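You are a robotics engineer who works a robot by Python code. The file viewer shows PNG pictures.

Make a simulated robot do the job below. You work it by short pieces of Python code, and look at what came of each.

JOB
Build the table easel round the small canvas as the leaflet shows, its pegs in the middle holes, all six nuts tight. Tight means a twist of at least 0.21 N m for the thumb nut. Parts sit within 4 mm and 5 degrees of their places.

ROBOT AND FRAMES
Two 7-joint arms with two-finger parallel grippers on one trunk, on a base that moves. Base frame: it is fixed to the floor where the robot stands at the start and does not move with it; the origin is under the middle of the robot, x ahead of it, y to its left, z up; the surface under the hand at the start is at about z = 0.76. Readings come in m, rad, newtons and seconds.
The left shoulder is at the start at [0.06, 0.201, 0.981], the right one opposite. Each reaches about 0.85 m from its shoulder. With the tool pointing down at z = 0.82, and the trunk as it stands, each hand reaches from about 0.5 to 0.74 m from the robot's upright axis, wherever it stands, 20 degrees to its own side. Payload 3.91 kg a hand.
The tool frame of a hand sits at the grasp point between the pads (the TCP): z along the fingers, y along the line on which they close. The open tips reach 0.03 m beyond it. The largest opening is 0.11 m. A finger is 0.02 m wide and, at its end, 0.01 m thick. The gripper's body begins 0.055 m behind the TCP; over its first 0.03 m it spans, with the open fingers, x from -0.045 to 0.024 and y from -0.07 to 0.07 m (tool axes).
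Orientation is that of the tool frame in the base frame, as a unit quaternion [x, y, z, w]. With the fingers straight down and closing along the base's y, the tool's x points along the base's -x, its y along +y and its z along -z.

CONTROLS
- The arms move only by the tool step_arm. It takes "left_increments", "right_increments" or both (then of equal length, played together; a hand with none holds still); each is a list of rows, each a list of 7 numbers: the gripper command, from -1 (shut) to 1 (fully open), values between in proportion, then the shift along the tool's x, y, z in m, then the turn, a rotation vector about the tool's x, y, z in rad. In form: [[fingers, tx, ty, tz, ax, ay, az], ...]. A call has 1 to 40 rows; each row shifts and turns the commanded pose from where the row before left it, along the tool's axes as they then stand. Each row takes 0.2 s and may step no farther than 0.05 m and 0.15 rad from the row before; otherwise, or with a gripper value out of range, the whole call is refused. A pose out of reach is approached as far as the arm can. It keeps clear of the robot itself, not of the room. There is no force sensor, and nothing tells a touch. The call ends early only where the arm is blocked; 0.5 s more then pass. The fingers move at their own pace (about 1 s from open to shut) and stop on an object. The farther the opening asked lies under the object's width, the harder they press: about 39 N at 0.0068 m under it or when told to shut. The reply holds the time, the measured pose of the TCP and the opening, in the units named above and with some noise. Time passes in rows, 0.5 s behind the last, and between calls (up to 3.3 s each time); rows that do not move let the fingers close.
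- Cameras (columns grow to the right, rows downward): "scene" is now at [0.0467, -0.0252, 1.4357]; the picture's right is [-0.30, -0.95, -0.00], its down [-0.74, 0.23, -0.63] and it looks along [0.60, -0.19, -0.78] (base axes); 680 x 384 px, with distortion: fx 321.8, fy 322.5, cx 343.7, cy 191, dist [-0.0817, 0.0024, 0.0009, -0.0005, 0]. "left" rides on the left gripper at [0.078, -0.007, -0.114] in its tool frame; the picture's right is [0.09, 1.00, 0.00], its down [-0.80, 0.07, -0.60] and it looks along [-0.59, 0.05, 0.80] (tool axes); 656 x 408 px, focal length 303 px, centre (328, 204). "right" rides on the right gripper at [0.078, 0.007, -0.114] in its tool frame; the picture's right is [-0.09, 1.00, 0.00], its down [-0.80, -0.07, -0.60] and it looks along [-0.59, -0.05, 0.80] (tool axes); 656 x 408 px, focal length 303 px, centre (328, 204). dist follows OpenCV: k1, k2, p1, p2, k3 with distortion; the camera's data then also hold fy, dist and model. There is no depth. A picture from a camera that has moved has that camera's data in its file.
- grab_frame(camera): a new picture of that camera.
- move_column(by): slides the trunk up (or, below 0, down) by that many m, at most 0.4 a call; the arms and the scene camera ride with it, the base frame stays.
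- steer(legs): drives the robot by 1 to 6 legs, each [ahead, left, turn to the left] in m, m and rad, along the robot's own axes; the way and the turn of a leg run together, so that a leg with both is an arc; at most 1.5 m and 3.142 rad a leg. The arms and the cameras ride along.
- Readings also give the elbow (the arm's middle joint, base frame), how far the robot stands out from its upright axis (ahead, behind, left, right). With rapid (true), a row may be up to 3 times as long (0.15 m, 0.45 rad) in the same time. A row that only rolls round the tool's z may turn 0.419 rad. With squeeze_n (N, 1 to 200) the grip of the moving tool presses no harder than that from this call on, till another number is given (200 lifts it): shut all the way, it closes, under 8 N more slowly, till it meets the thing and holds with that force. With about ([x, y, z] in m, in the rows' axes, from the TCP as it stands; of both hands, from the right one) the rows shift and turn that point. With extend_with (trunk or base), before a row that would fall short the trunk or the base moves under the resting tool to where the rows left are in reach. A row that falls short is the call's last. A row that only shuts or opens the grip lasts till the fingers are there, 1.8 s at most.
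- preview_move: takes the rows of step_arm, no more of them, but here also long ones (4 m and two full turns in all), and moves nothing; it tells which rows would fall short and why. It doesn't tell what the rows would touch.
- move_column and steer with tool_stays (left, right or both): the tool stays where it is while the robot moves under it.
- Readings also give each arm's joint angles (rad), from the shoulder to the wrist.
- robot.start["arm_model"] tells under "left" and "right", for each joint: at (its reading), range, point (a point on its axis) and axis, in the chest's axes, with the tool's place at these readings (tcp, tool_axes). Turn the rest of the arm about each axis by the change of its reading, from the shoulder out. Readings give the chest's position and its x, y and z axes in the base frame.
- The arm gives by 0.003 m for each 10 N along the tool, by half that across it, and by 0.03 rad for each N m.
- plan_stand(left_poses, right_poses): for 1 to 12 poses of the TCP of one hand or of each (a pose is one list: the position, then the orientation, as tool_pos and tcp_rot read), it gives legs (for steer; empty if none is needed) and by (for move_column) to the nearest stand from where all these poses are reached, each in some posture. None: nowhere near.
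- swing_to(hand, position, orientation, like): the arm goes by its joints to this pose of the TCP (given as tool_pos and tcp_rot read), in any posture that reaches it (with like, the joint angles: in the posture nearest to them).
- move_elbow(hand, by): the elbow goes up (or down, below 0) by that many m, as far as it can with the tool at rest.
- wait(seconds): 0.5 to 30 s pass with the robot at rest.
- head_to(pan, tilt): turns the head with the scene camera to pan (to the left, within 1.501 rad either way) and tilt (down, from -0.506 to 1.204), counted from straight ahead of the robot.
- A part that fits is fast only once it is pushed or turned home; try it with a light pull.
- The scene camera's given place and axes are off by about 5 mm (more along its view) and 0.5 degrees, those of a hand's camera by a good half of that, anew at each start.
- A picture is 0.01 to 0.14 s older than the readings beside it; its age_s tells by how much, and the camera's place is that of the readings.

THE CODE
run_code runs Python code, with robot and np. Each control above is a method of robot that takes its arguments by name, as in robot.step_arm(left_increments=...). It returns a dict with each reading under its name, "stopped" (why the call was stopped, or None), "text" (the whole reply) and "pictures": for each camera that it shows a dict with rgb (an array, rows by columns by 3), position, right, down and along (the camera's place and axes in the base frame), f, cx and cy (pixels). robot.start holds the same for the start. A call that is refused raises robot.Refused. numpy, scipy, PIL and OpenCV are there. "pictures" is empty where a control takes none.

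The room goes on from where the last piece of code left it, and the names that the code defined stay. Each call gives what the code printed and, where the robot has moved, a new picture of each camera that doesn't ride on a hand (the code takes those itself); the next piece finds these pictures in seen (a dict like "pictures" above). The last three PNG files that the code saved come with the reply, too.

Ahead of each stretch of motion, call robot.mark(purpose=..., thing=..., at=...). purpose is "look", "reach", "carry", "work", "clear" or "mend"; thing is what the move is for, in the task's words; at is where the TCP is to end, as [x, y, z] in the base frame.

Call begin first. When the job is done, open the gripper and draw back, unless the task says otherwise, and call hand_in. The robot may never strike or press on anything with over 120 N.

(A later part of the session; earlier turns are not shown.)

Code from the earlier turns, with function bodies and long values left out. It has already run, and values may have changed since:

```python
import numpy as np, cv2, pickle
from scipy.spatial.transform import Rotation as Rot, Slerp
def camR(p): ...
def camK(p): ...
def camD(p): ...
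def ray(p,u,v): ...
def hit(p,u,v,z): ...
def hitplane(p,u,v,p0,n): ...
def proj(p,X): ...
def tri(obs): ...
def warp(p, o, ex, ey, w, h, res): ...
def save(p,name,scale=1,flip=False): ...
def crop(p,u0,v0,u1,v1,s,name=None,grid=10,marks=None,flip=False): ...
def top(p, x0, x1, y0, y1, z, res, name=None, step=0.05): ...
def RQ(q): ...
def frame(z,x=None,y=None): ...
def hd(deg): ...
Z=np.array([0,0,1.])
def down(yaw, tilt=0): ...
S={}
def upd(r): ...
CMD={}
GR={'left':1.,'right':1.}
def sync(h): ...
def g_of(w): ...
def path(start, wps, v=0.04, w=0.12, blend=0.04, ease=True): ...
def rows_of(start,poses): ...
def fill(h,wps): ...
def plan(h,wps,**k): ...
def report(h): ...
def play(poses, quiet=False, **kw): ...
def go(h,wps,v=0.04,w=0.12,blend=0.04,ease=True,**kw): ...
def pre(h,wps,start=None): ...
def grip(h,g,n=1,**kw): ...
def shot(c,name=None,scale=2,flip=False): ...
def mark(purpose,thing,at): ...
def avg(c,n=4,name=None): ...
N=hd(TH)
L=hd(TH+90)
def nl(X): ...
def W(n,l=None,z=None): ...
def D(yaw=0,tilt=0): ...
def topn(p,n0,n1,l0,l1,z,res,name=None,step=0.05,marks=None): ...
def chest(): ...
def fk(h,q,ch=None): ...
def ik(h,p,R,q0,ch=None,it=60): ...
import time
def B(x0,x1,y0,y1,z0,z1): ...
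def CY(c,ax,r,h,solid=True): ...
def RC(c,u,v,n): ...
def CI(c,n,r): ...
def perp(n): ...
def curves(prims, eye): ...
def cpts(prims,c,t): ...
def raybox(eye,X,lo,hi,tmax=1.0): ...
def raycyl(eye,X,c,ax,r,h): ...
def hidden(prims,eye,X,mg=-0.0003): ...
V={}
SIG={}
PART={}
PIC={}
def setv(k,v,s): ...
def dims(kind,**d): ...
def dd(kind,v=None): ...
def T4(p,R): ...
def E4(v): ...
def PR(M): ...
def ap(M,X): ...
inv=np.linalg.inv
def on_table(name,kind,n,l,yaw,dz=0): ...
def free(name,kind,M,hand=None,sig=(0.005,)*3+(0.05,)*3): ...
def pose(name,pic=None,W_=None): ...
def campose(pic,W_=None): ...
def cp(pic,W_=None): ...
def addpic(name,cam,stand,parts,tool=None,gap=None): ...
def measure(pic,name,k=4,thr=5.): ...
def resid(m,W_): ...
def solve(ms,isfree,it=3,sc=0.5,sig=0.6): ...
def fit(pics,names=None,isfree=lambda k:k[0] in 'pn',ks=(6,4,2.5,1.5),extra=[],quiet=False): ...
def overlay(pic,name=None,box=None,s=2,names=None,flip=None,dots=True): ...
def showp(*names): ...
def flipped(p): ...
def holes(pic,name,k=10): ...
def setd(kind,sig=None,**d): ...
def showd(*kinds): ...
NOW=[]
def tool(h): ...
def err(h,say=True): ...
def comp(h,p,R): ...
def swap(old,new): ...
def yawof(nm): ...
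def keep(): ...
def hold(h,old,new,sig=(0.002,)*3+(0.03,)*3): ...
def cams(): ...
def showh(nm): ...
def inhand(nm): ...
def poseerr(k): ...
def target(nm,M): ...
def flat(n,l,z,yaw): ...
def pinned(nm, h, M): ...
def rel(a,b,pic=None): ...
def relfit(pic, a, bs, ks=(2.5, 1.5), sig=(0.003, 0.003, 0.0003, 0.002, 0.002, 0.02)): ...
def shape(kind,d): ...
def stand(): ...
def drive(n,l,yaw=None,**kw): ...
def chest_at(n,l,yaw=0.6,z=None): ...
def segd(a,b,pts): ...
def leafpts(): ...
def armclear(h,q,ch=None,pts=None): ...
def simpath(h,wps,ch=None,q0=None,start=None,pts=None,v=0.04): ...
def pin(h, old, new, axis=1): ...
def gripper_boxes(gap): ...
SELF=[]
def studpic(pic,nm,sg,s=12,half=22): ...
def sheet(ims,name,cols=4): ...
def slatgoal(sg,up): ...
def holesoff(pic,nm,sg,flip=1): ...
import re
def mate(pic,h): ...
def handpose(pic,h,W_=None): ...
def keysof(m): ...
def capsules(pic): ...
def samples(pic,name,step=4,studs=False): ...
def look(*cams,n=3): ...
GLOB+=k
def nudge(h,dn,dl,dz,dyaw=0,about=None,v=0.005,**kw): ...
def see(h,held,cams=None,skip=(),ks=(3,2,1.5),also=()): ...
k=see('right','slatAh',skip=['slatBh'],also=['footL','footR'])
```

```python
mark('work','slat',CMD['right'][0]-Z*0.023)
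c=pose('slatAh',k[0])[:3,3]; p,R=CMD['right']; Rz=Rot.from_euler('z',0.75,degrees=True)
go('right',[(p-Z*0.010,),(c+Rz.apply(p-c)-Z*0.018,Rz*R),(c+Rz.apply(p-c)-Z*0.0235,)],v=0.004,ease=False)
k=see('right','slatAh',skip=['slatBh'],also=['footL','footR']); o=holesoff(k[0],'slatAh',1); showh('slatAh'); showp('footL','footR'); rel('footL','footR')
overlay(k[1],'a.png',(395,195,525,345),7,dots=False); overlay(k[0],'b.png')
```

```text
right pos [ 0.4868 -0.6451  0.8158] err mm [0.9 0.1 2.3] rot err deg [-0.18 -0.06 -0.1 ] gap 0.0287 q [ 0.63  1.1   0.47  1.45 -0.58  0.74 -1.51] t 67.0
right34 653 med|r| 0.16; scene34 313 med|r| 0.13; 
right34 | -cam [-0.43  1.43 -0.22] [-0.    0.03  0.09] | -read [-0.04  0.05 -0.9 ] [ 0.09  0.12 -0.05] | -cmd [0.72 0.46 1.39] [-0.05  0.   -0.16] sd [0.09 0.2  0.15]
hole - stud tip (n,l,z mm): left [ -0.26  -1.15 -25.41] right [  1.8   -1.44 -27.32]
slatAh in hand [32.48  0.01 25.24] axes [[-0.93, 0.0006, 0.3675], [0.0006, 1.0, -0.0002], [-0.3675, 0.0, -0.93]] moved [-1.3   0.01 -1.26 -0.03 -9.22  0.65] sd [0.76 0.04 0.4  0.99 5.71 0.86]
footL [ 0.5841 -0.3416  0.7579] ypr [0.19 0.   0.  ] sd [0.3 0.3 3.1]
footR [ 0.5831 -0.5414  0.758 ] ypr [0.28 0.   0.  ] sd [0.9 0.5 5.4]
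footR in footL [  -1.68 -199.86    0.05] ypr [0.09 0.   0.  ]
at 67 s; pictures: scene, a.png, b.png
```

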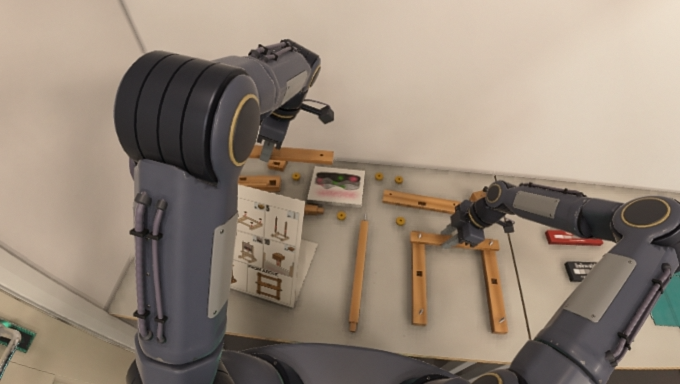

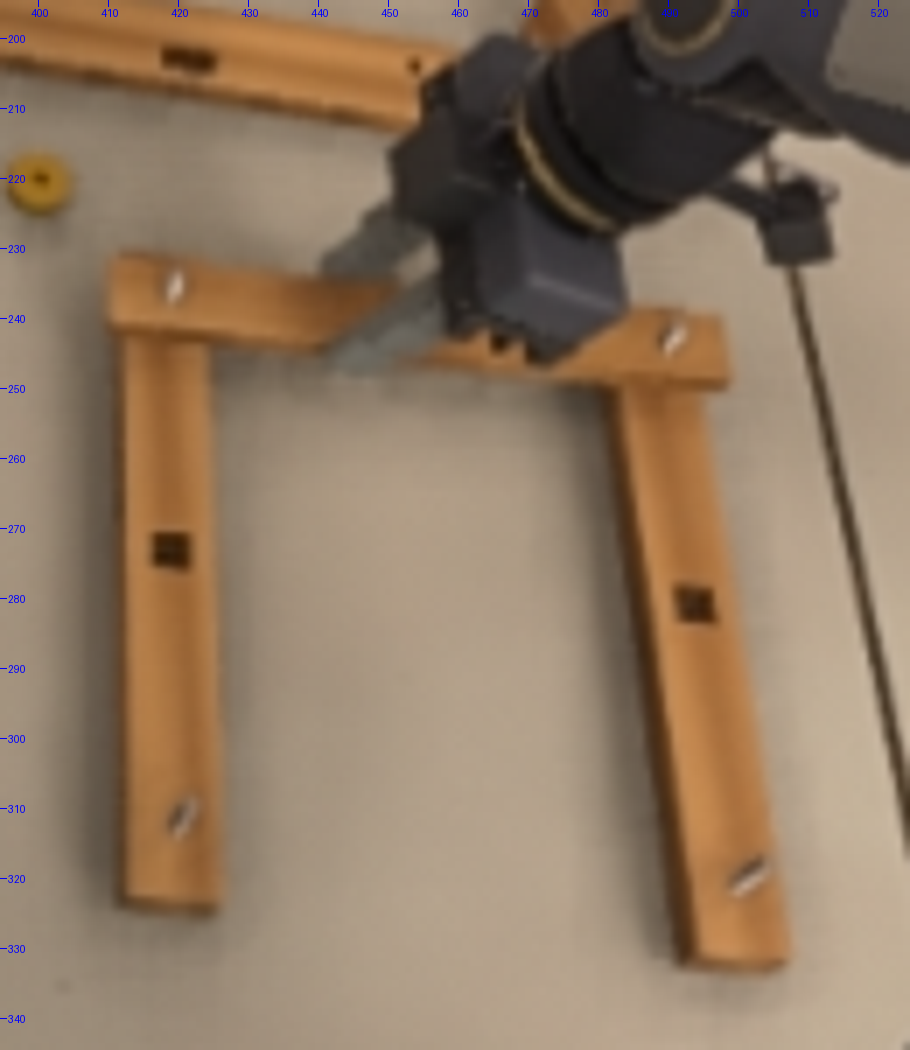

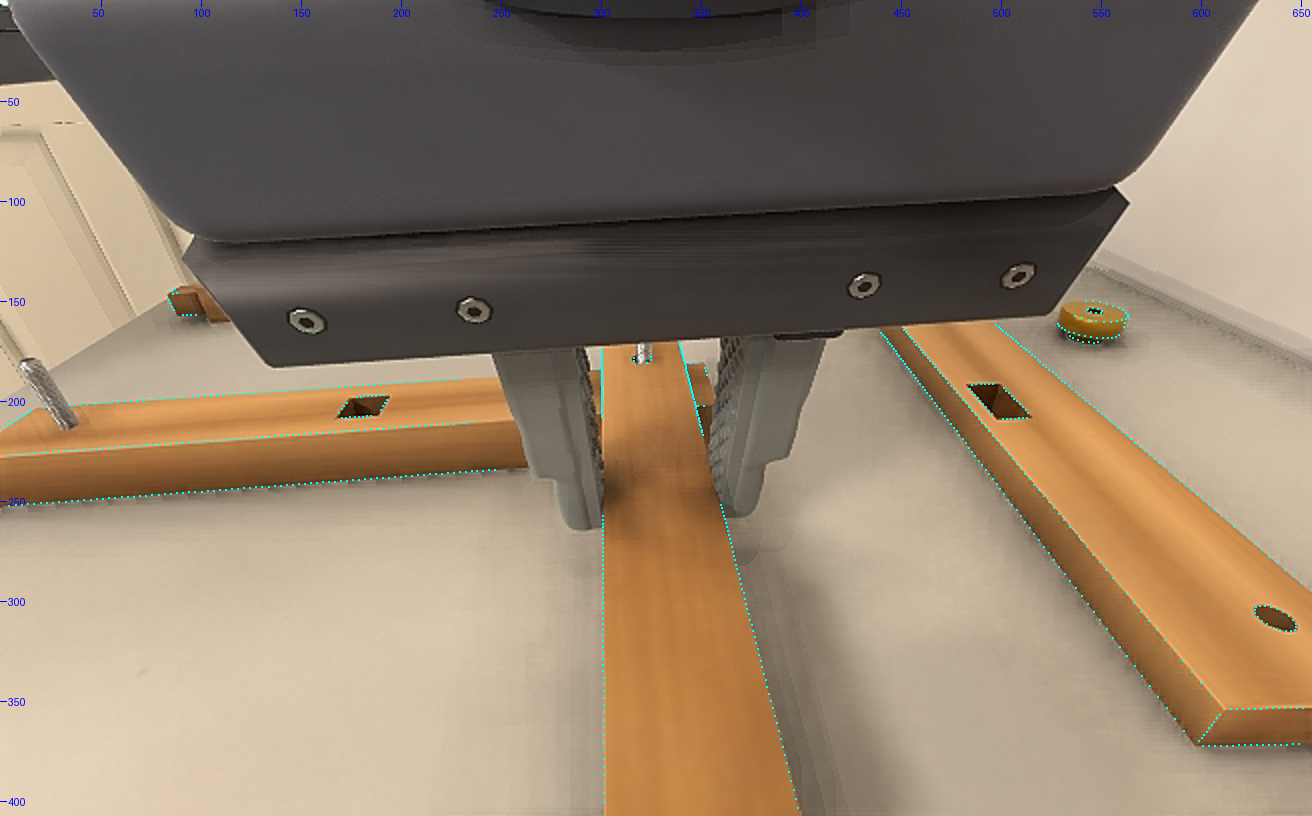

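```python
CUR=dict(L='footL',R='footR'); VER=[1]
def renew(old,sig=None):
    VER[0]+=1; new=re.sub(r'_\d+$','',old)+'_%d'%VER[0]; q=PART[old]
    if q['mode']=='table':
        v=V['p:'+old]; on_table(new,q['kind'],v[0],v[1],np.degrees(v[2]),q['dz']); SIG['p:'+new]=np.array(sig or [0.003,0.003,0.02 if q['kind']!='nut' else 1e-4])
    else: free(new,q['kind'],q['M']@E4(V['p:'+old]),q['hand'],SIG['p:'+old] if sig is None else sig)
    swap(old,new)
    for a in CUR:
        if CUR[a]==old: CUR[a]=new
    return new
FH=0.0217
def stud(f,sg,z=0.026): return ap(pose(CUR[f]),[sg*0.105,0,FH+z])
def slatgoal(sg,up,flip=1):
    a=stud('L',sg,0); b=stud('R',sg,0); x=(a-b)*flip; dist=np.linalg.norm(x); x[2]=0; x/=np.linalg.norm(x)
    return T4((a+b)/2+Z*up,np.stack([x,np.cross(Z,x),Z],1)),dist
def holesoff(pic,nm,sg,flip=1):
    M=pose(nm,pic); o=[nl(ap(M,[flip*s*0.1,0,0])-stud(f,sg))*1000 for s,f in((1,'L'),(-1,'R'))]
    print('hole - stud tip (n,l,z mm): left',o[0].round(2),'right',o[1].round(2)); return np.array(o)
renew('footL'); renew('footR')
M=pose('slatAh',k[0]); c=nl(M[:3,3])
mark('clear','slat',W(0.67,-0.55,0.92))
grip('right',g_of(0.05),quiet=True)
on_table('slatF','slat',c[0],c[1]+0.001,90.1,dz=FH); swap('slatAh','slatF'); CUR['F']='slatF'
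p,R=target('slatBh',slatgoal(-1,0.04,-1)[0]); print(nl(p))
wR=[(CMD['right'][0]+Z*0.06,None,g_of(0.07)),(W(0.67,-0.55,0.93),D(148,24),1)]
wL=[(W(0.66,-0.14,1.10),D(45,22)),(W(0.60,-0.29,1.06),D(-20,22)),(p+Z*0.09+N*0.01,R),(p,R)]
simpath('left',wL); simpath('right',wR); pre('left',wL); pre('right',wR)
```

```text
[ 0.4786 -0.4514  0.8537]
left err 0.0002 q [-0.74  1.36  0.28  1.5  -0.77  0.35 -0.06] elbow [ 0.474 -0.161  1.273] {'up': 0.235, 'fore': 0.219, 'wrist': 0.152, 'cam': 0.152, 'body': 0.12}
right err 0.0000 q [ 0.71  1.01  0.65  1.12 -0.72  1.53 -2.56] elbow [ 0.453 -0.615  1.235] {'up': 0.443, 'fore': 0.395, 'wrist': 0.377, 'cam': 0.407, 'body': 0.361}
every row is in reach
every row is in reach
at 68 s; pictures: scene
```

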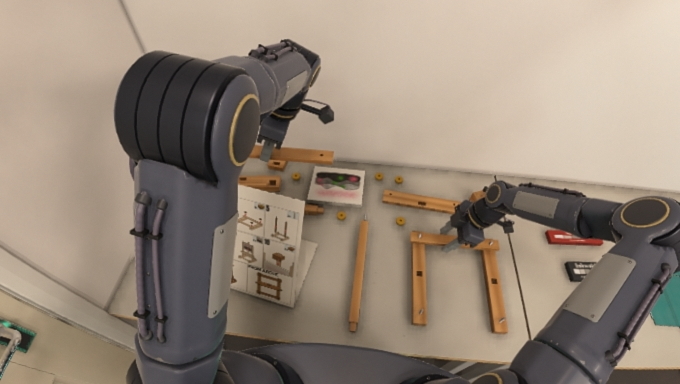

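```python
mark('carry','second slat',p)
r=play({'left':plan('left',wL,v=0.035,w=0.14),'right':plan('right',wR,v=0.03,w=0.11)})
k=look('left','right','scene')
fit(k,names=[x for x in NOW if x!='slatBh'],isfree=lambda q:q[0]=='n',ks=(4,2.5),quiet=True)
fr=['p:'+x for x in('slatBh','slatF',CUR['L'],CUR['R'])]
fit(k,isfree=lambda q:q[0]=='n' or q in fr,ks=(4,2.5,1.5)); poseerr(k[0]); poseerr(k[1]); showh('slatBh'); showp(CUR['L'],CUR['R'],'slatF'); rel(CUR['L'],CUR['R']); holesoff(k[0],'slatBh',-1,-1)
overlay(k[0],'a.png'); overlay(k[1],'b.png')
```

```text
left pos [ 0.2799 -0.5979  0.8533] err mm [ 0.  -2.5 -0.4] rot err deg [-0.22  0.04 -0.29] gap 0.0292 q [-0.75  1.36  0.27  1.5  -0.74  0.34 -0.08] t 73.6
right pos [ 0.4237 -0.7594  0.9321] err mm [ 1.9 -2.1  2.1] rot err deg [-0.2   0.03 -0.07] gap 0.1088 q [ 0.7   1.    0.63  1.12 -0.7   1.52 -2.57] t 73.6
left35 471 med|r| 0.15; right35 782 med|r| 0.12; scene35 169 med|r| 0.13; 
left35 | -cam [-0.62 -0.25 -0.21] [-0.03  0.07 -0.03] | -read [-1.28  0.67  0.94] [-0.05  0.08  0.03] | -cmd [-0.35 -1.68  0.53] [-0.27  0.04 -0.25] sd [0.32 0.31 0.3 ]
right35 | -cam [ 0.3   0.15 -0.12] [-0.08  0.02  0.04] | -read [-1.14  1.77 -0.66] [0.05 0.16 0.07] | -cmd [1.4  0.49 1.44] [-0.15  0.12 -0.01] sd [0.26 0.25 0.28]
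slatBh in hand [24.3  -0.03 26.72] axes [[-0.9277, -0.0009, 0.3734], [-0.0009, 1.0, 0.0002], [-0.3734, -0.0001, -0.9277]] moved [ 0.35 -0.03 -0.15  0.11  1.37 -0.92] sd [0.43 0.04 0.25 0.99 2.12 0.79]
footL_2 [ 0.5843 -0.3415  0.7579] ypr [0.18 0.   0.  ] sd [0.2 0.3 2.9]
footR_3 [ 0.5836 -0.5417  0.758 ] ypr [0.17 0.   0.  ] sd [0.3 0.2 1.8]
slatF [ 0.6892 -0.4415  0.7797] ypr [90.49  0.    0.  ] sd [0.2 0.2 1.3]
footR_3 in footL_2 [  -1.29 -200.23    0.06] ypr [-0.01  0.    0.  ]
hole - stud tip (n,l,z mm): left [-0.04  0.76 12.85] right [-1.28  1.01 16.16]
at 74 s; pictures: scene, a.png, b.png
```

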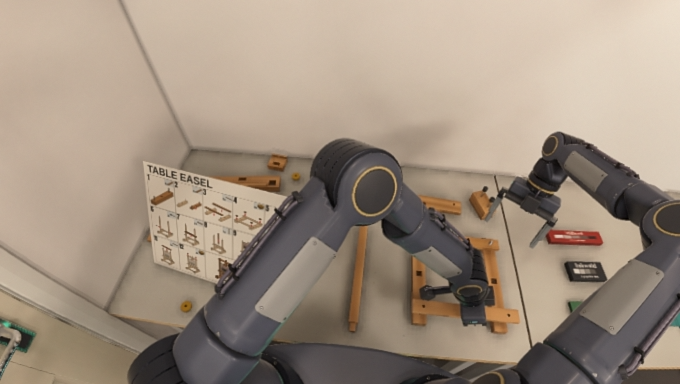

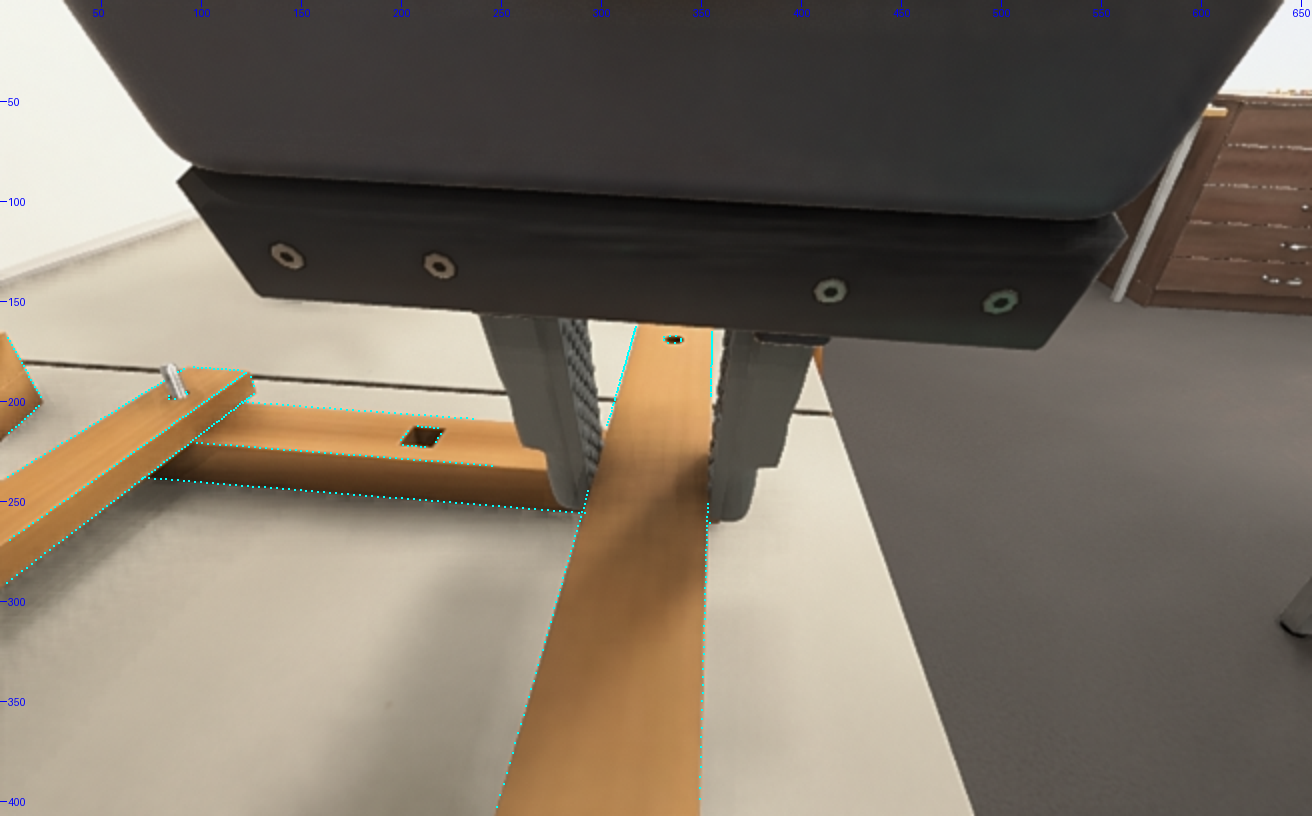

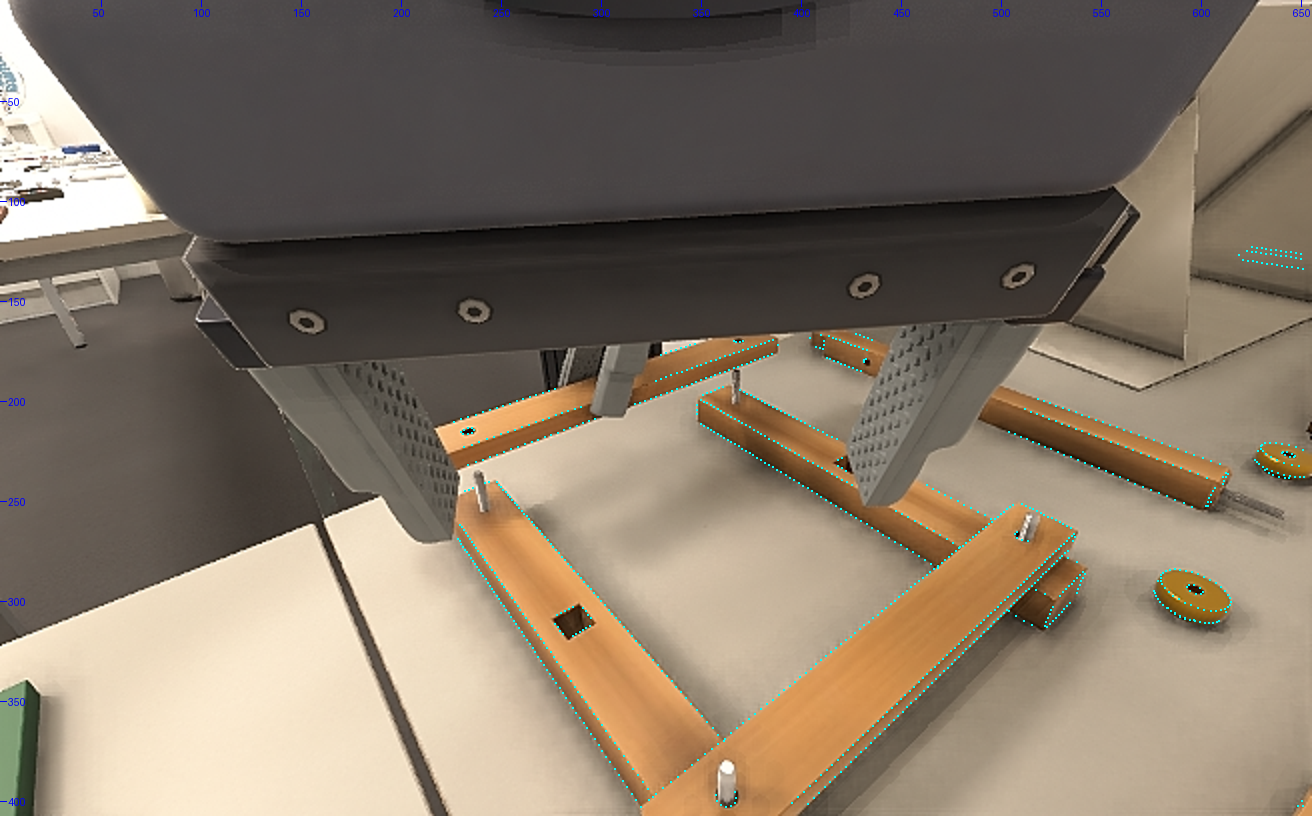

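```python
GLOB+=k[:2]
def aligned(h,pic,held,Mg):
    return PR(Mg@inv(pose(held,pic))@T4(*CMD[h]))
p,R=aligned('left',k[0],'slatBh',slatgoal(-1,0.026+0.0025,-1)[0])
go('left',[(p,R)],v=0.004,ease=False,quiet=True)
k=see('left','slatBh',cams=('left','right','scene')); o=holesoff(k[0],'slatBh',-1,-1); showh('slatBh')
```

```text
left36 457 med|r| 0.17; right36 798 med|r| 0.13; scene36 178 med|r| 0.14; 
left36 | -cam [ 0.22 -1.03  0.52] [-0.06  0.07 -0.02] | -read [-1.14 -0.21 -0.01] [-0.2   0.07 -0.06] | -cmd [-0.93 -0.81  0.26] [-0.06 -0.16 -0.11] sd [0.27 0.22 0.29]
hole - stud tip (n,l,z mm): left [-0.76  0.54  2.56] right [-0.24  0.76  1.72]
slatBh in hand [24.03 -0.02 27.01] axes [[-0.9276, -0.0009, 0.3736], [-0.0008, 1.0, 0.0002], [-0.3736, -0.0001, -0.9276]] moved [ 0.71 -0.02 -0.32  0.1   1.59 -0.85] sd [0.42 0.04 0.24 0.99 1.94 0.8 ]
at 75 s; pictures: scene
```

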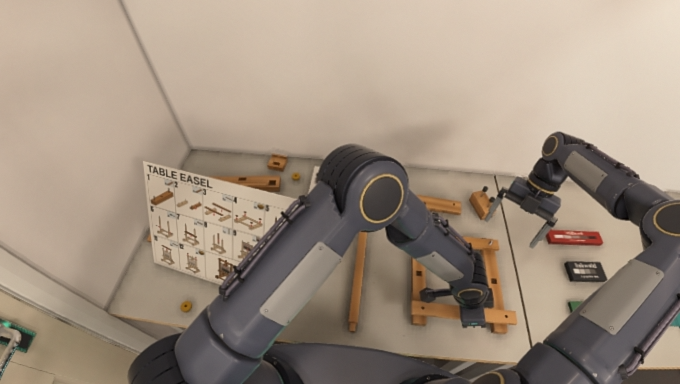

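```python
nudge('left',0.3,-0.35,-6.0,v=0.001)
k=see('left','slatBh',cams=('left','right','scene')); o=holesoff(k[0],'slatBh',-1,-1); showh('slatBh')
overlay(k[1],'b.png',(200,150,420,280),6,dots=False)
```

```text
left37 450 med|r| 0.16; right37 784 med|r| 0.15; scene37 180 med|r| 0.14; 
left37 | -cam [-1.11 -1.02 -0.26] [-0.05  0.04 -0.07] | -read [-0.75  0.48  0.89] [-0.18  0.13 -0.03] | -cmd [-1.03  0.16  0.16] [-0.04 -0.1  -0.08] sd [0.27 0.22 0.29]
hole - stud tip (n,l,z mm): left [-0.64  1.32 -3.49] right [-0.03  1.54 -4.42]
slatBh in hand [24.18 -0.02 26.95] axes [[-0.9275, -0.0008, 0.3739], [-0.0008, 1.0, 0.0002], [-0.3739, -0.0001, -0.9275]] moved [ 0.55 -0.02 -0.32  0.1   1.84 -0.83] sd [0.43 0.04 0.25 0.99 2.01 0.81]
at 77 s; pictures: scene, b.png
```

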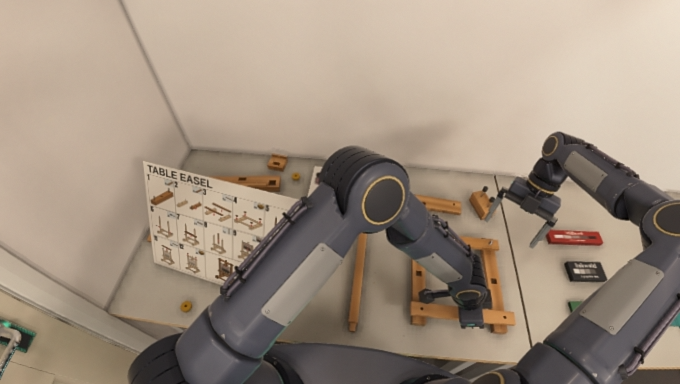

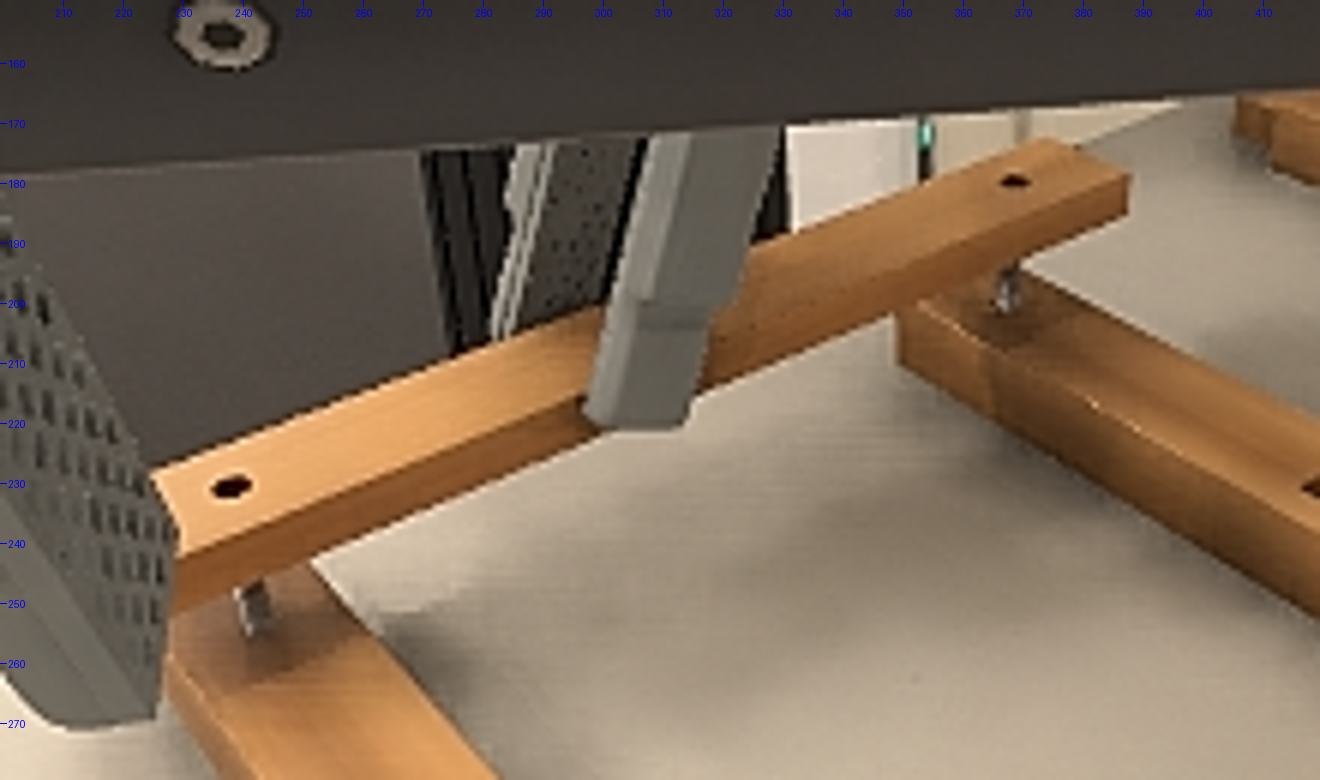

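```python
mark('work','second slat',CMD['left'][0]-Z*0.023)
nudge('left',0.2,-0.6,-23.2,v=0.005)
renew(CUR['L']); renew(CUR['R']); renew(CUR['F'])
k=see('left','slatBh',cams=('left','right','scene'),also=[CUR['L'],CUR['R'],CUR['F']]); o=holesoff(k[0],'slatBh',-1,-1); showh('slatBh'); showp(CUR['L'],CUR['R'],CUR['F']); rel(CUR['L'],CUR['R'])
overlay(k[1],'b.png',(200,150,420,280),6,dots=False)
```

```text
left38 412 med|r| 0.19; right38 754 med|r| 0.13; scene38 193 med|r| 0.15; 
left38 | -cam [-0.28 -0.99 -0.76] [-0.02  0.07 -0.09] | -read [-1.77  1.04  0.25] [-0.17  0.08  0.12] | -cmd [-2.22 -0.39  1.82] [-0.29 -0.14 -0.02] sd [0.34 0.34 0.32]
hole - stud tip (n,l,z mm): left [ -1.64  -0.85 -25.93] right [ -0.72  -0.33 -25.93]
slatBh in hand [24.41 -0.02 27.27] axes [[-0.9276, -0.0007, 0.3735], [-0.0007, 1.0, 0.0002], [-0.3735, -0.0001, -0.9276]] moved [ 0.45 -0.02 -0.7   0.09  1.44 -0.7 ] sd [0.49 0.05 0.32 0.99 2.39 0.87]
footL_4 [ 0.5842 -0.3408  0.7579] ypr [0. 0. 0.] sd [0.2 0.3 3.6]
footR_5 [ 0.5835 -0.5412  0.758 ] ypr [0.08 0.   0.  ] sd [0.3 0.3 1.9]
slatF_6 [ 0.689  -0.4411  0.7797] ypr [90.51  0.    0.  ] sd [0.2 0.3 1.4]
footR_5 in footL_4 [  -0.77 -200.38    0.06] ypr [0.08 0.   0.  ]
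at 78 s; pictures: scene, b.png
```

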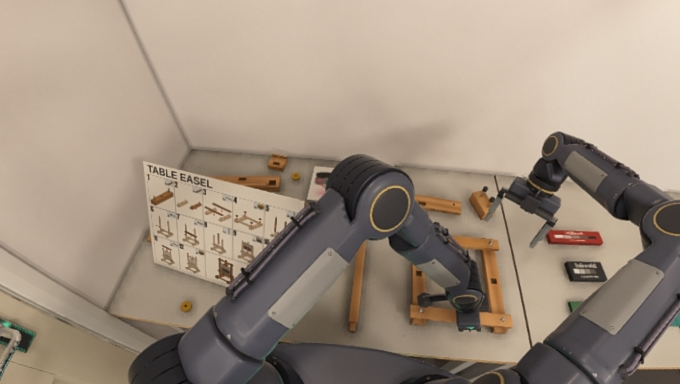

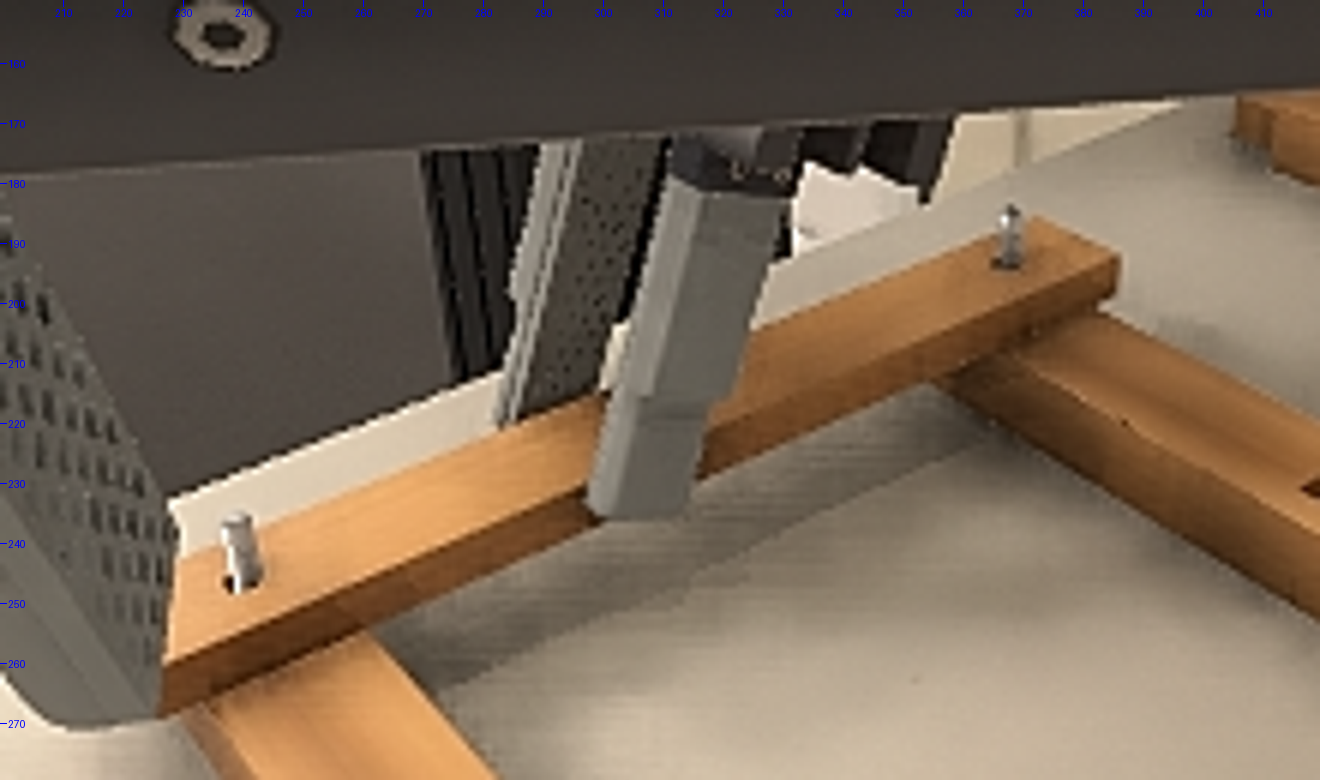

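```python
TZ=V['table'][0]; showd('nut'); showp('nut2')
def nutgrip(nm): return pose(nm)[:3,3]+Z*0.0335
pn=nutgrip('nut2'); Rn=D(148)
wR=[(pn+Z*0.09+W(-0.01,-0.04,0),Rn,g_of(0.044)),(pn+Z*0.04,),(pn,)]
simpath('right',wR); pre('right',wR)
mark('reach','nut',pn)
r=go('right',wR,v=0.035); print(r['text'])
k=look('right','left'); fit(k[:1],isfree=lambda q:q[0]=='n' or q=='p:nut2',ks=(4,2.5,1.5)); poseerr(k[0])
print('nut in hand',ap(inv(handpose(k[0],'right')),pose('nut2')[:3,3])*1000)
overlay(k[0],'a.png')
```

```text
nut r=13.3 h=8.3 hc=5.3 rc=7.0 rh=3.0
nut2 [ 0.75   -0.2905  0.7579] ypr [-0.  0.  0.] sd [0.2 0.2 0.1]
right err 0.0000 q [ 0.17  1.36  0.45  1.16 -1.05  0.95 -1.87] elbow [ 0.558 -0.456  1.178] {'up': 0.368, 'fore': 0.218, 'wrist': 0.228, 'cam': 0.254, 'body': 0.225}
every row is in reach
right pos [ 0.594  -0.5453  0.7912] err mm [ 2.7 -0.2 -0.2] rot err deg [-0.   -0.   -0.14] gap 0.0437 q [ 0.18  1.36  0.45  1.17 -1.06  0.95 -1.87] t 80.4
time_s: 80.4
left_tool_pos: [0.2793, -0.5989, 0.8138]
left_tcp_rot: [0.811, 0.553, -0.157, 0.109]
left_finger_gap: 0.0292
left_joint angles: [-0.773, 1.45, 0.222, 1.452, -0.752, 0.29, -0.056]
left_elbow: [0.3712, -0.3417, 1.2491]
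right_tool_pos: [0.594, -0.5453, 0.7912]
right_tcp_rot: [0.892, -0.451, 0.0, 0.0]
right_finger_gap: 0.0437
right_joint angles: [0.176, 1.356, 0.45, 1.168, -1.056, 0.953, -1.868]
right_elbow: [0.3544, -0.6313, 1.1773]
right joints allow a turn about the tool's z of: [5.236, -1.222]
trunk travel left (down, up): [-0.575, 0.015]
robot x, y, heading: [0.0902, -0.2283, -0.364]
stands out: [0.669, 0.287, 0.298, 0.362]
chest position: [0.0927, -0.2321, 1.1281]
chest axes: [[0.9342, -0.3567, -0.0023], [0.3567, 0.9342, 0.0009], [0.0019, -0.0017, 1.0]]
head pan, tilt: [0.099, 0.92]
right39 630 med|r| 0.23; 
right39 | -cam [-0.81  2.29  0.27] [ 0.06  0.   -0.07] | -read [-2.33  0.41 -1.93] [ 0.15  0.21 -0.11] | -cmd [ 0.22  1.2  -2.14] [ 0.15  0.21 -0.26] sd [0.05 0.08 0.06]
nut in hand [ 0.9271  0.6248 31.355 ]
at 80 s; pictures: scene, a.png
```

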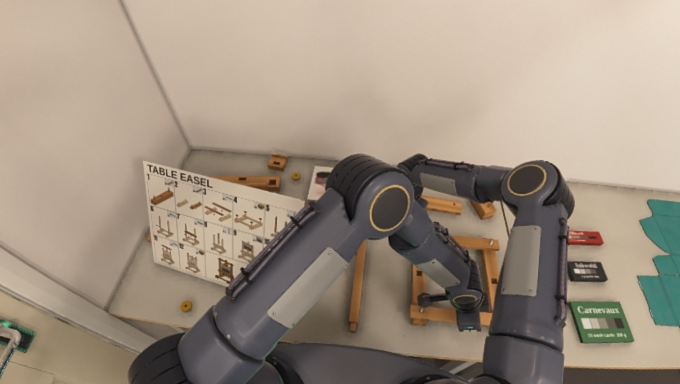

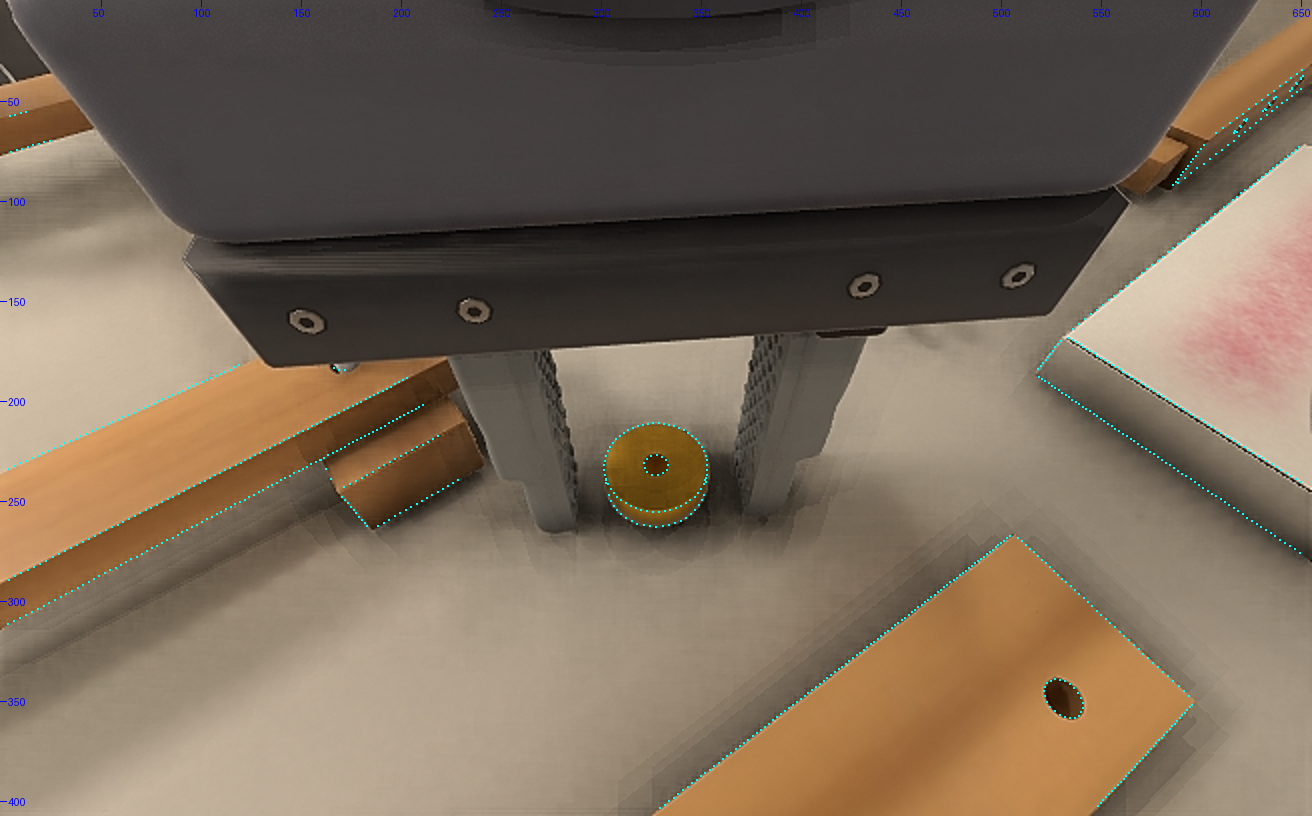

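```python
GLOB.append(k[0])
for kk in GLOB:
    if PIC[kk]['cam']!='scene': SIG['n:'+kk][:]=[0.0007]*3+[0.0013]*3
t0=time.time(); ms=fit(GLOB,isfree=lambda k:k[0]!='f',ks=(2,1.5),extra=SELF,quiet=True); print(time.time()-t0); cams(); showd('nut','foot','slat'); poseerr(k[0]); TZ=V['table'][0]
print('nut in hand',ap(inv(handpose(k[0],'right')),pose('nut2')[:3,3])*1000)
play({'right':plan('right',[(CMD['right'][0]+Z*0.0013,None,g_of(0.036))],v=0.004,ease=False)},quiet=True)
grip('right',g_of(0.015))
def pinnut(h,old,new,z=0.033):
    free(new,'nut',T4([0,0,z],Rot.from_euler('y',180,degrees=True)),hand=h,sig=[0.002,0.0001,0.002,0.003,0.01,1e-5]); swap(old,new)
pinnut('right','nut2','nut2h')
k=look('right'); fit([k],isfree=lambda q:q[0]=='n' or q=='p:nut2h',ks=(4,2.5,1.5)); poseerr(k); showh('nut2h'); print('nut z over table',pose('nut2h',k)[2,3]-TZ)
st=stud('R',1); Rn=D(135); pg=st+Z*0.008-Rn.apply(inhand('nut2h')[:3,3])
wR=[(CMD['right'][0]+Z*0.07,),(pg+Z*0.02+L*0.02,Rn),(pg,)]
simpath('right',wR)
mark('carry','nut',pg)
r=go('right',wR,v=0.035,blend=0.03); print([x for x in r['text'].split('\n') if 'allow' in x])
k=see('right','nut2h',cams=('right','left','scene')); showh('nut2h')
def nutoff(pic,nm,st): 
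    o=nl(pose(nm,pic)[:3,3]-st)*1000; print('nut - stud tip',o.round(2),'tilt',np.degrees(nl(pose(nm,pic)[:3,2])[:2]).round(2)); return o
nutoff(k[0],'nut2h',stud('R',1))
overlay(k[0],'a.png'); overlay(k[1],'b.png')
```

```text
24.335250854492188
table
[ 0.7581 -0.0002 -0.0002]
('left', array([-1.77, -3.03, -4.19, -0.65,  8.19, -6.07]))
('right', array([-0.11, -0.57, -4.65, -0.91,  6.23,  1.9 ]))
('scene', array([  3.12,   1.24,   0.91,   5.61,   3.79, -13.58]))
nut r=13.3 h=8.4 hc=5.2 rc=7.0 rh=3.1
foot L=259.7 W=33.5 H=21.3 sx=105.0 rs=3.0 hs=26.0 m=15.0 my=15.0 mx=0.0
slat L=250.6 W=29.9 H=11.5 hx=100.3 rh=3.5
right39 | -cam [-0.5   1.52  0.76] [ 0.02  0.01 -0.03] | -read [-2.02 -0.36 -1.45] [ 0.11  0.21 -0.07] | -cmd [ 0.53  0.43 -1.65] [ 0.11  0.21 -0.22] sd [0.38 0.33 0.29]
nut in hand [ 0.2872  0.6431 31.6745]
right pos [ 0.5917 -0.5445  0.7918] err mm [ 0.4  0.6 -0.9] rot err deg [ 0.21  0.15 -0.14] gap 0.0264 q [ 0.18  1.35  0.45  1.17 -1.05  0.96 -1.87] t 81.9
right40 657 med|r| 0.22; 
right40 | -cam [ 0.05  1.17 -0.43] [ 0.01 -0.02  0.04] | -read [-0.42  0.2  -0.32] [ 0.08 -0.02 -0.05] | -cmd [-0.3   0.9  -1.23] [ 0.22  0.2  -0.19] sd [0.05 0.07 0.06]
nut2h in hand [ 1.69  0.02 32.93] axes [[-1.0, -0.0, 0.0038], [0.0, 1.0, 0.0002], [-0.0038, 0.0002, -1.0]] moved [-1.69  0.02  0.07 -0.25  3.78  0.  ] sd [0.49 0.08 0.88 2.94 9.45 0.01]
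nut z over table 0.00042285928781227167
right err 0.0000 q [ 0.67  0.97  0.47  1.44 -0.97  0.89 -2.08] elbow [ 0.454 -0.607  1.248] {'up': 0.375, 'fore': 0.218, 'wrist': 0.228, 'cam': 0.249, 'body': 0.218}
right pos [ 0.443  -0.7545  0.8468] err mm [ 1.4 -0.3 -0. ] rot err deg [-0.19  0.13 -0.09] gap 0.0264 q [ 0.67  0.98  0.48  1.44 -1.    0.9  -2.06] t 84.6
["right joints allow a turn about the tool's z of: [6.283, -1.047]"]
right41 600 med|r| 0.24; left41 437 med|r| 0.23; scene41 185 med|r| 0.17; 
right41 | -cam [-0.61  0.72 -0.63] [-0.09  0.03 -0.02] | -read [-1.37 -0.15 -0.24] [-0.07  0.2   0.01] | -cmd [ 0.03  0.06 -0.25] [-0.29  0.25 -0.07] sd [0.09 0.08 0.17]
nut2h in hand [ 2.45  0.05 31.46] axes [[-1.0, -0.0, 0.0067], [0.0, 1.0, 0.0007], [-0.0067, 0.0007, -1.0]] moved [-2.45  0.05  1.54 -0.66  6.67  0.  ] sd [0.19 0.08 0.21 2.92 9.04 0.01]
nut - stud tip [ 0.41 -0.67  9.23] tilt [-0.05  0.53]
at 85 s; pictures: scene, a.png, b.png
```

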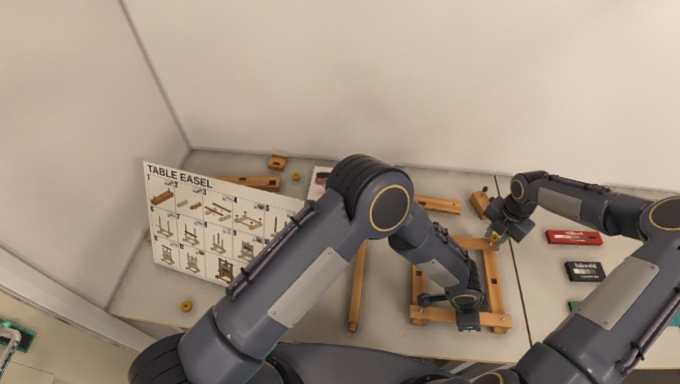

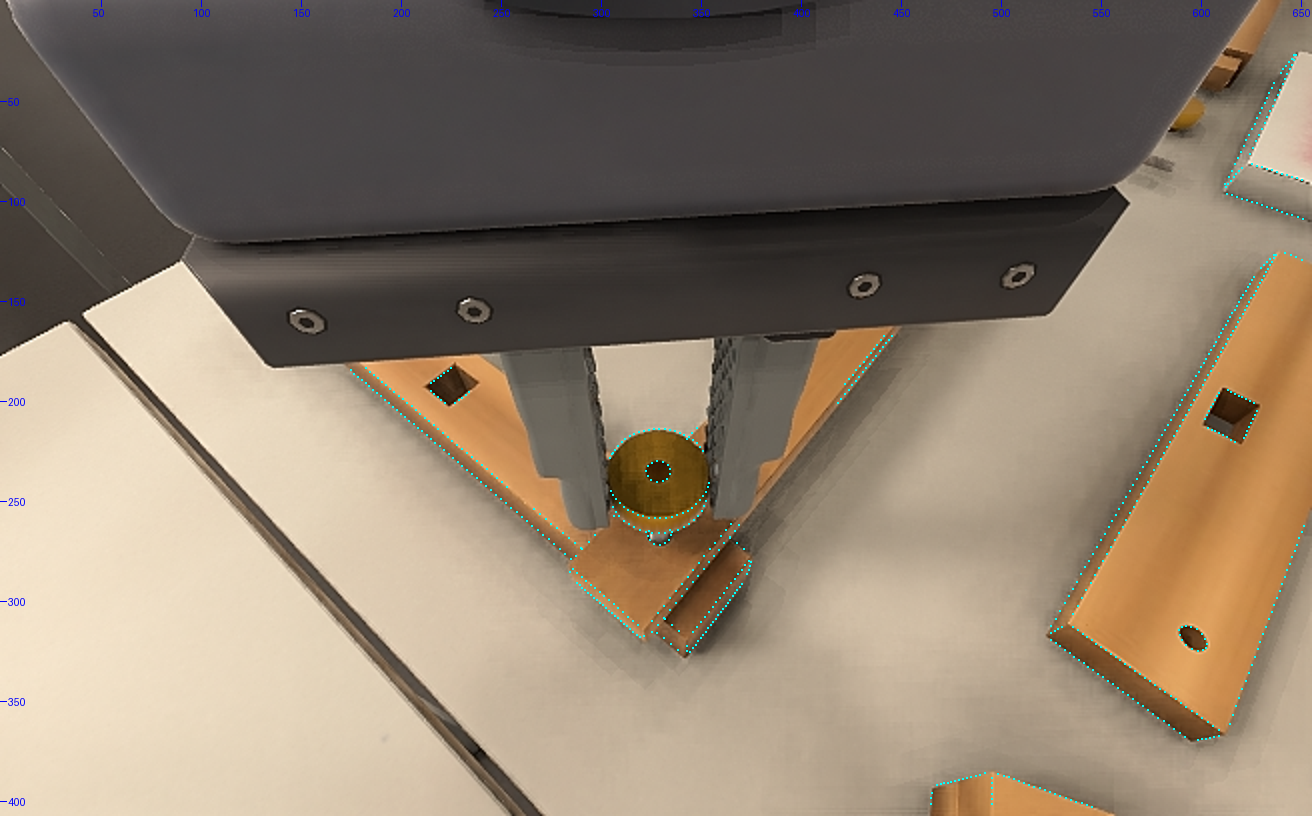

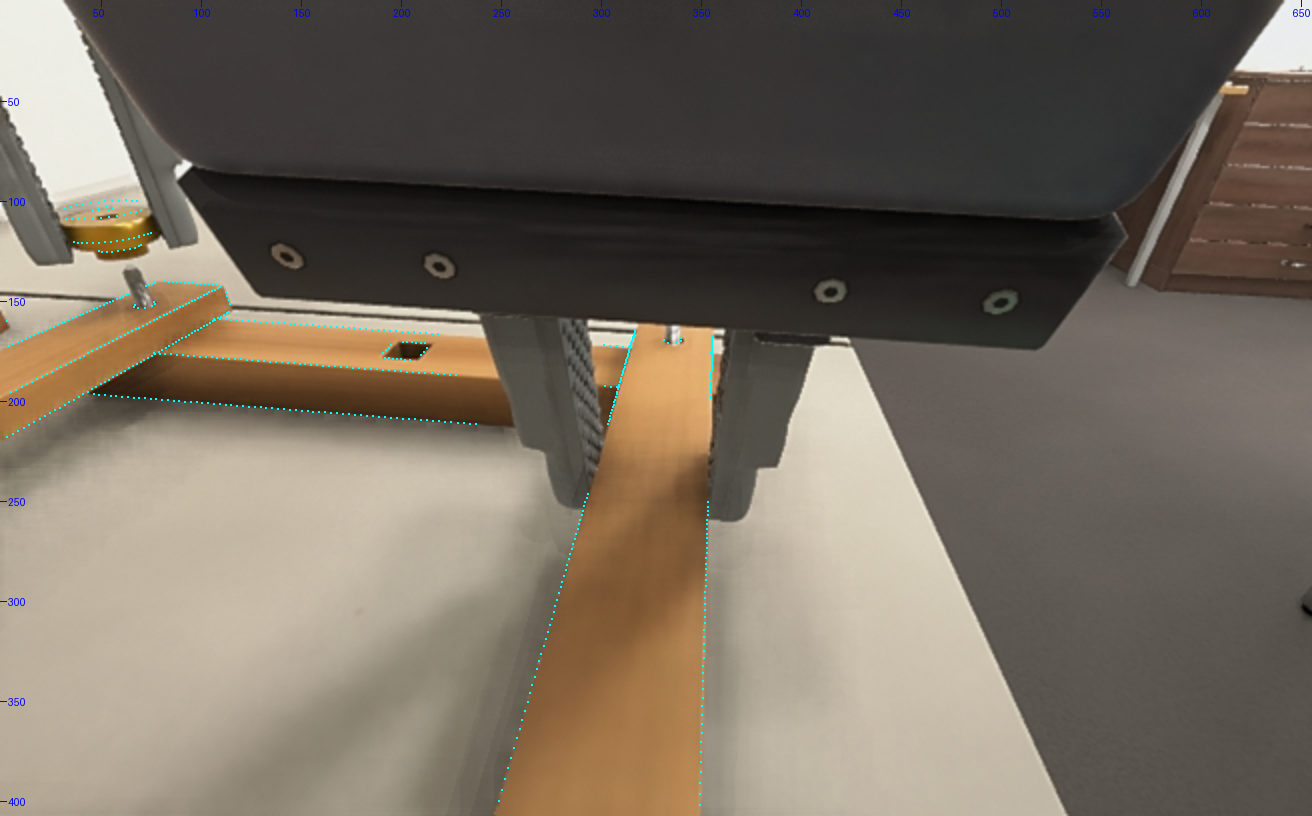

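```python
V['p:nut2h'][:]=[-1.1e-3,0,-0.8e-3,0,0,0]
fit(k,isfree=lambda q:q[0]=='n' or q=='p:nut2h',ks=(2.5,2,1.5)); showh('nut2h'); poseerr(k[0]); poseerr(k[1]); nutoff(k[0],'nut2h',stud('R',1))
overlay(k[0],'a.png',(270,190,400,340),7); overlay(k[1],'b.png',(10,80,130,180),10)
```

```text
right41 601 med|r| 0.24; left41 468 med|r| 0.22; scene41 185 med|r| 0.16; 
nut2h in hand [ 1.09  0.02 33.94] axes [[-1.0, -0.0, 0.0064], [0.0, 1.0, 0.0005], [-0.0064, 0.0005, -1.0]] moved [-1.09  0.02 -0.94 -0.45  6.42  0.  ] sd [0.18 0.08 0.19 2.88 8.05 0.01]
right41 | -cam [-0.63  0.74 -0.75] [-0.08  0.   -0.02] | -read [-1.4  -0.13 -0.36] [-0.06  0.18  0.01] | -cmd [ 0.01  0.07 -0.37] [-0.28  0.23 -0.07] sd [0.09 0.08 0.16]
left41 | -cam [0.57 0.18 0.45] [-0.01 -0.   -0.  ] | -read [-1.67  0.86 -0.1 ] [-0.09  0.08 -0.07] | -cmd [-2.13 -0.25  1.37] [-0.47 -0.07 -0.07] sd [0.28 0.35 0.36]
nut - stud tip [-0.55  0.33  6.63] tilt [-0.05  0.52]
at 85 s; pictures: a.png, b.png
```

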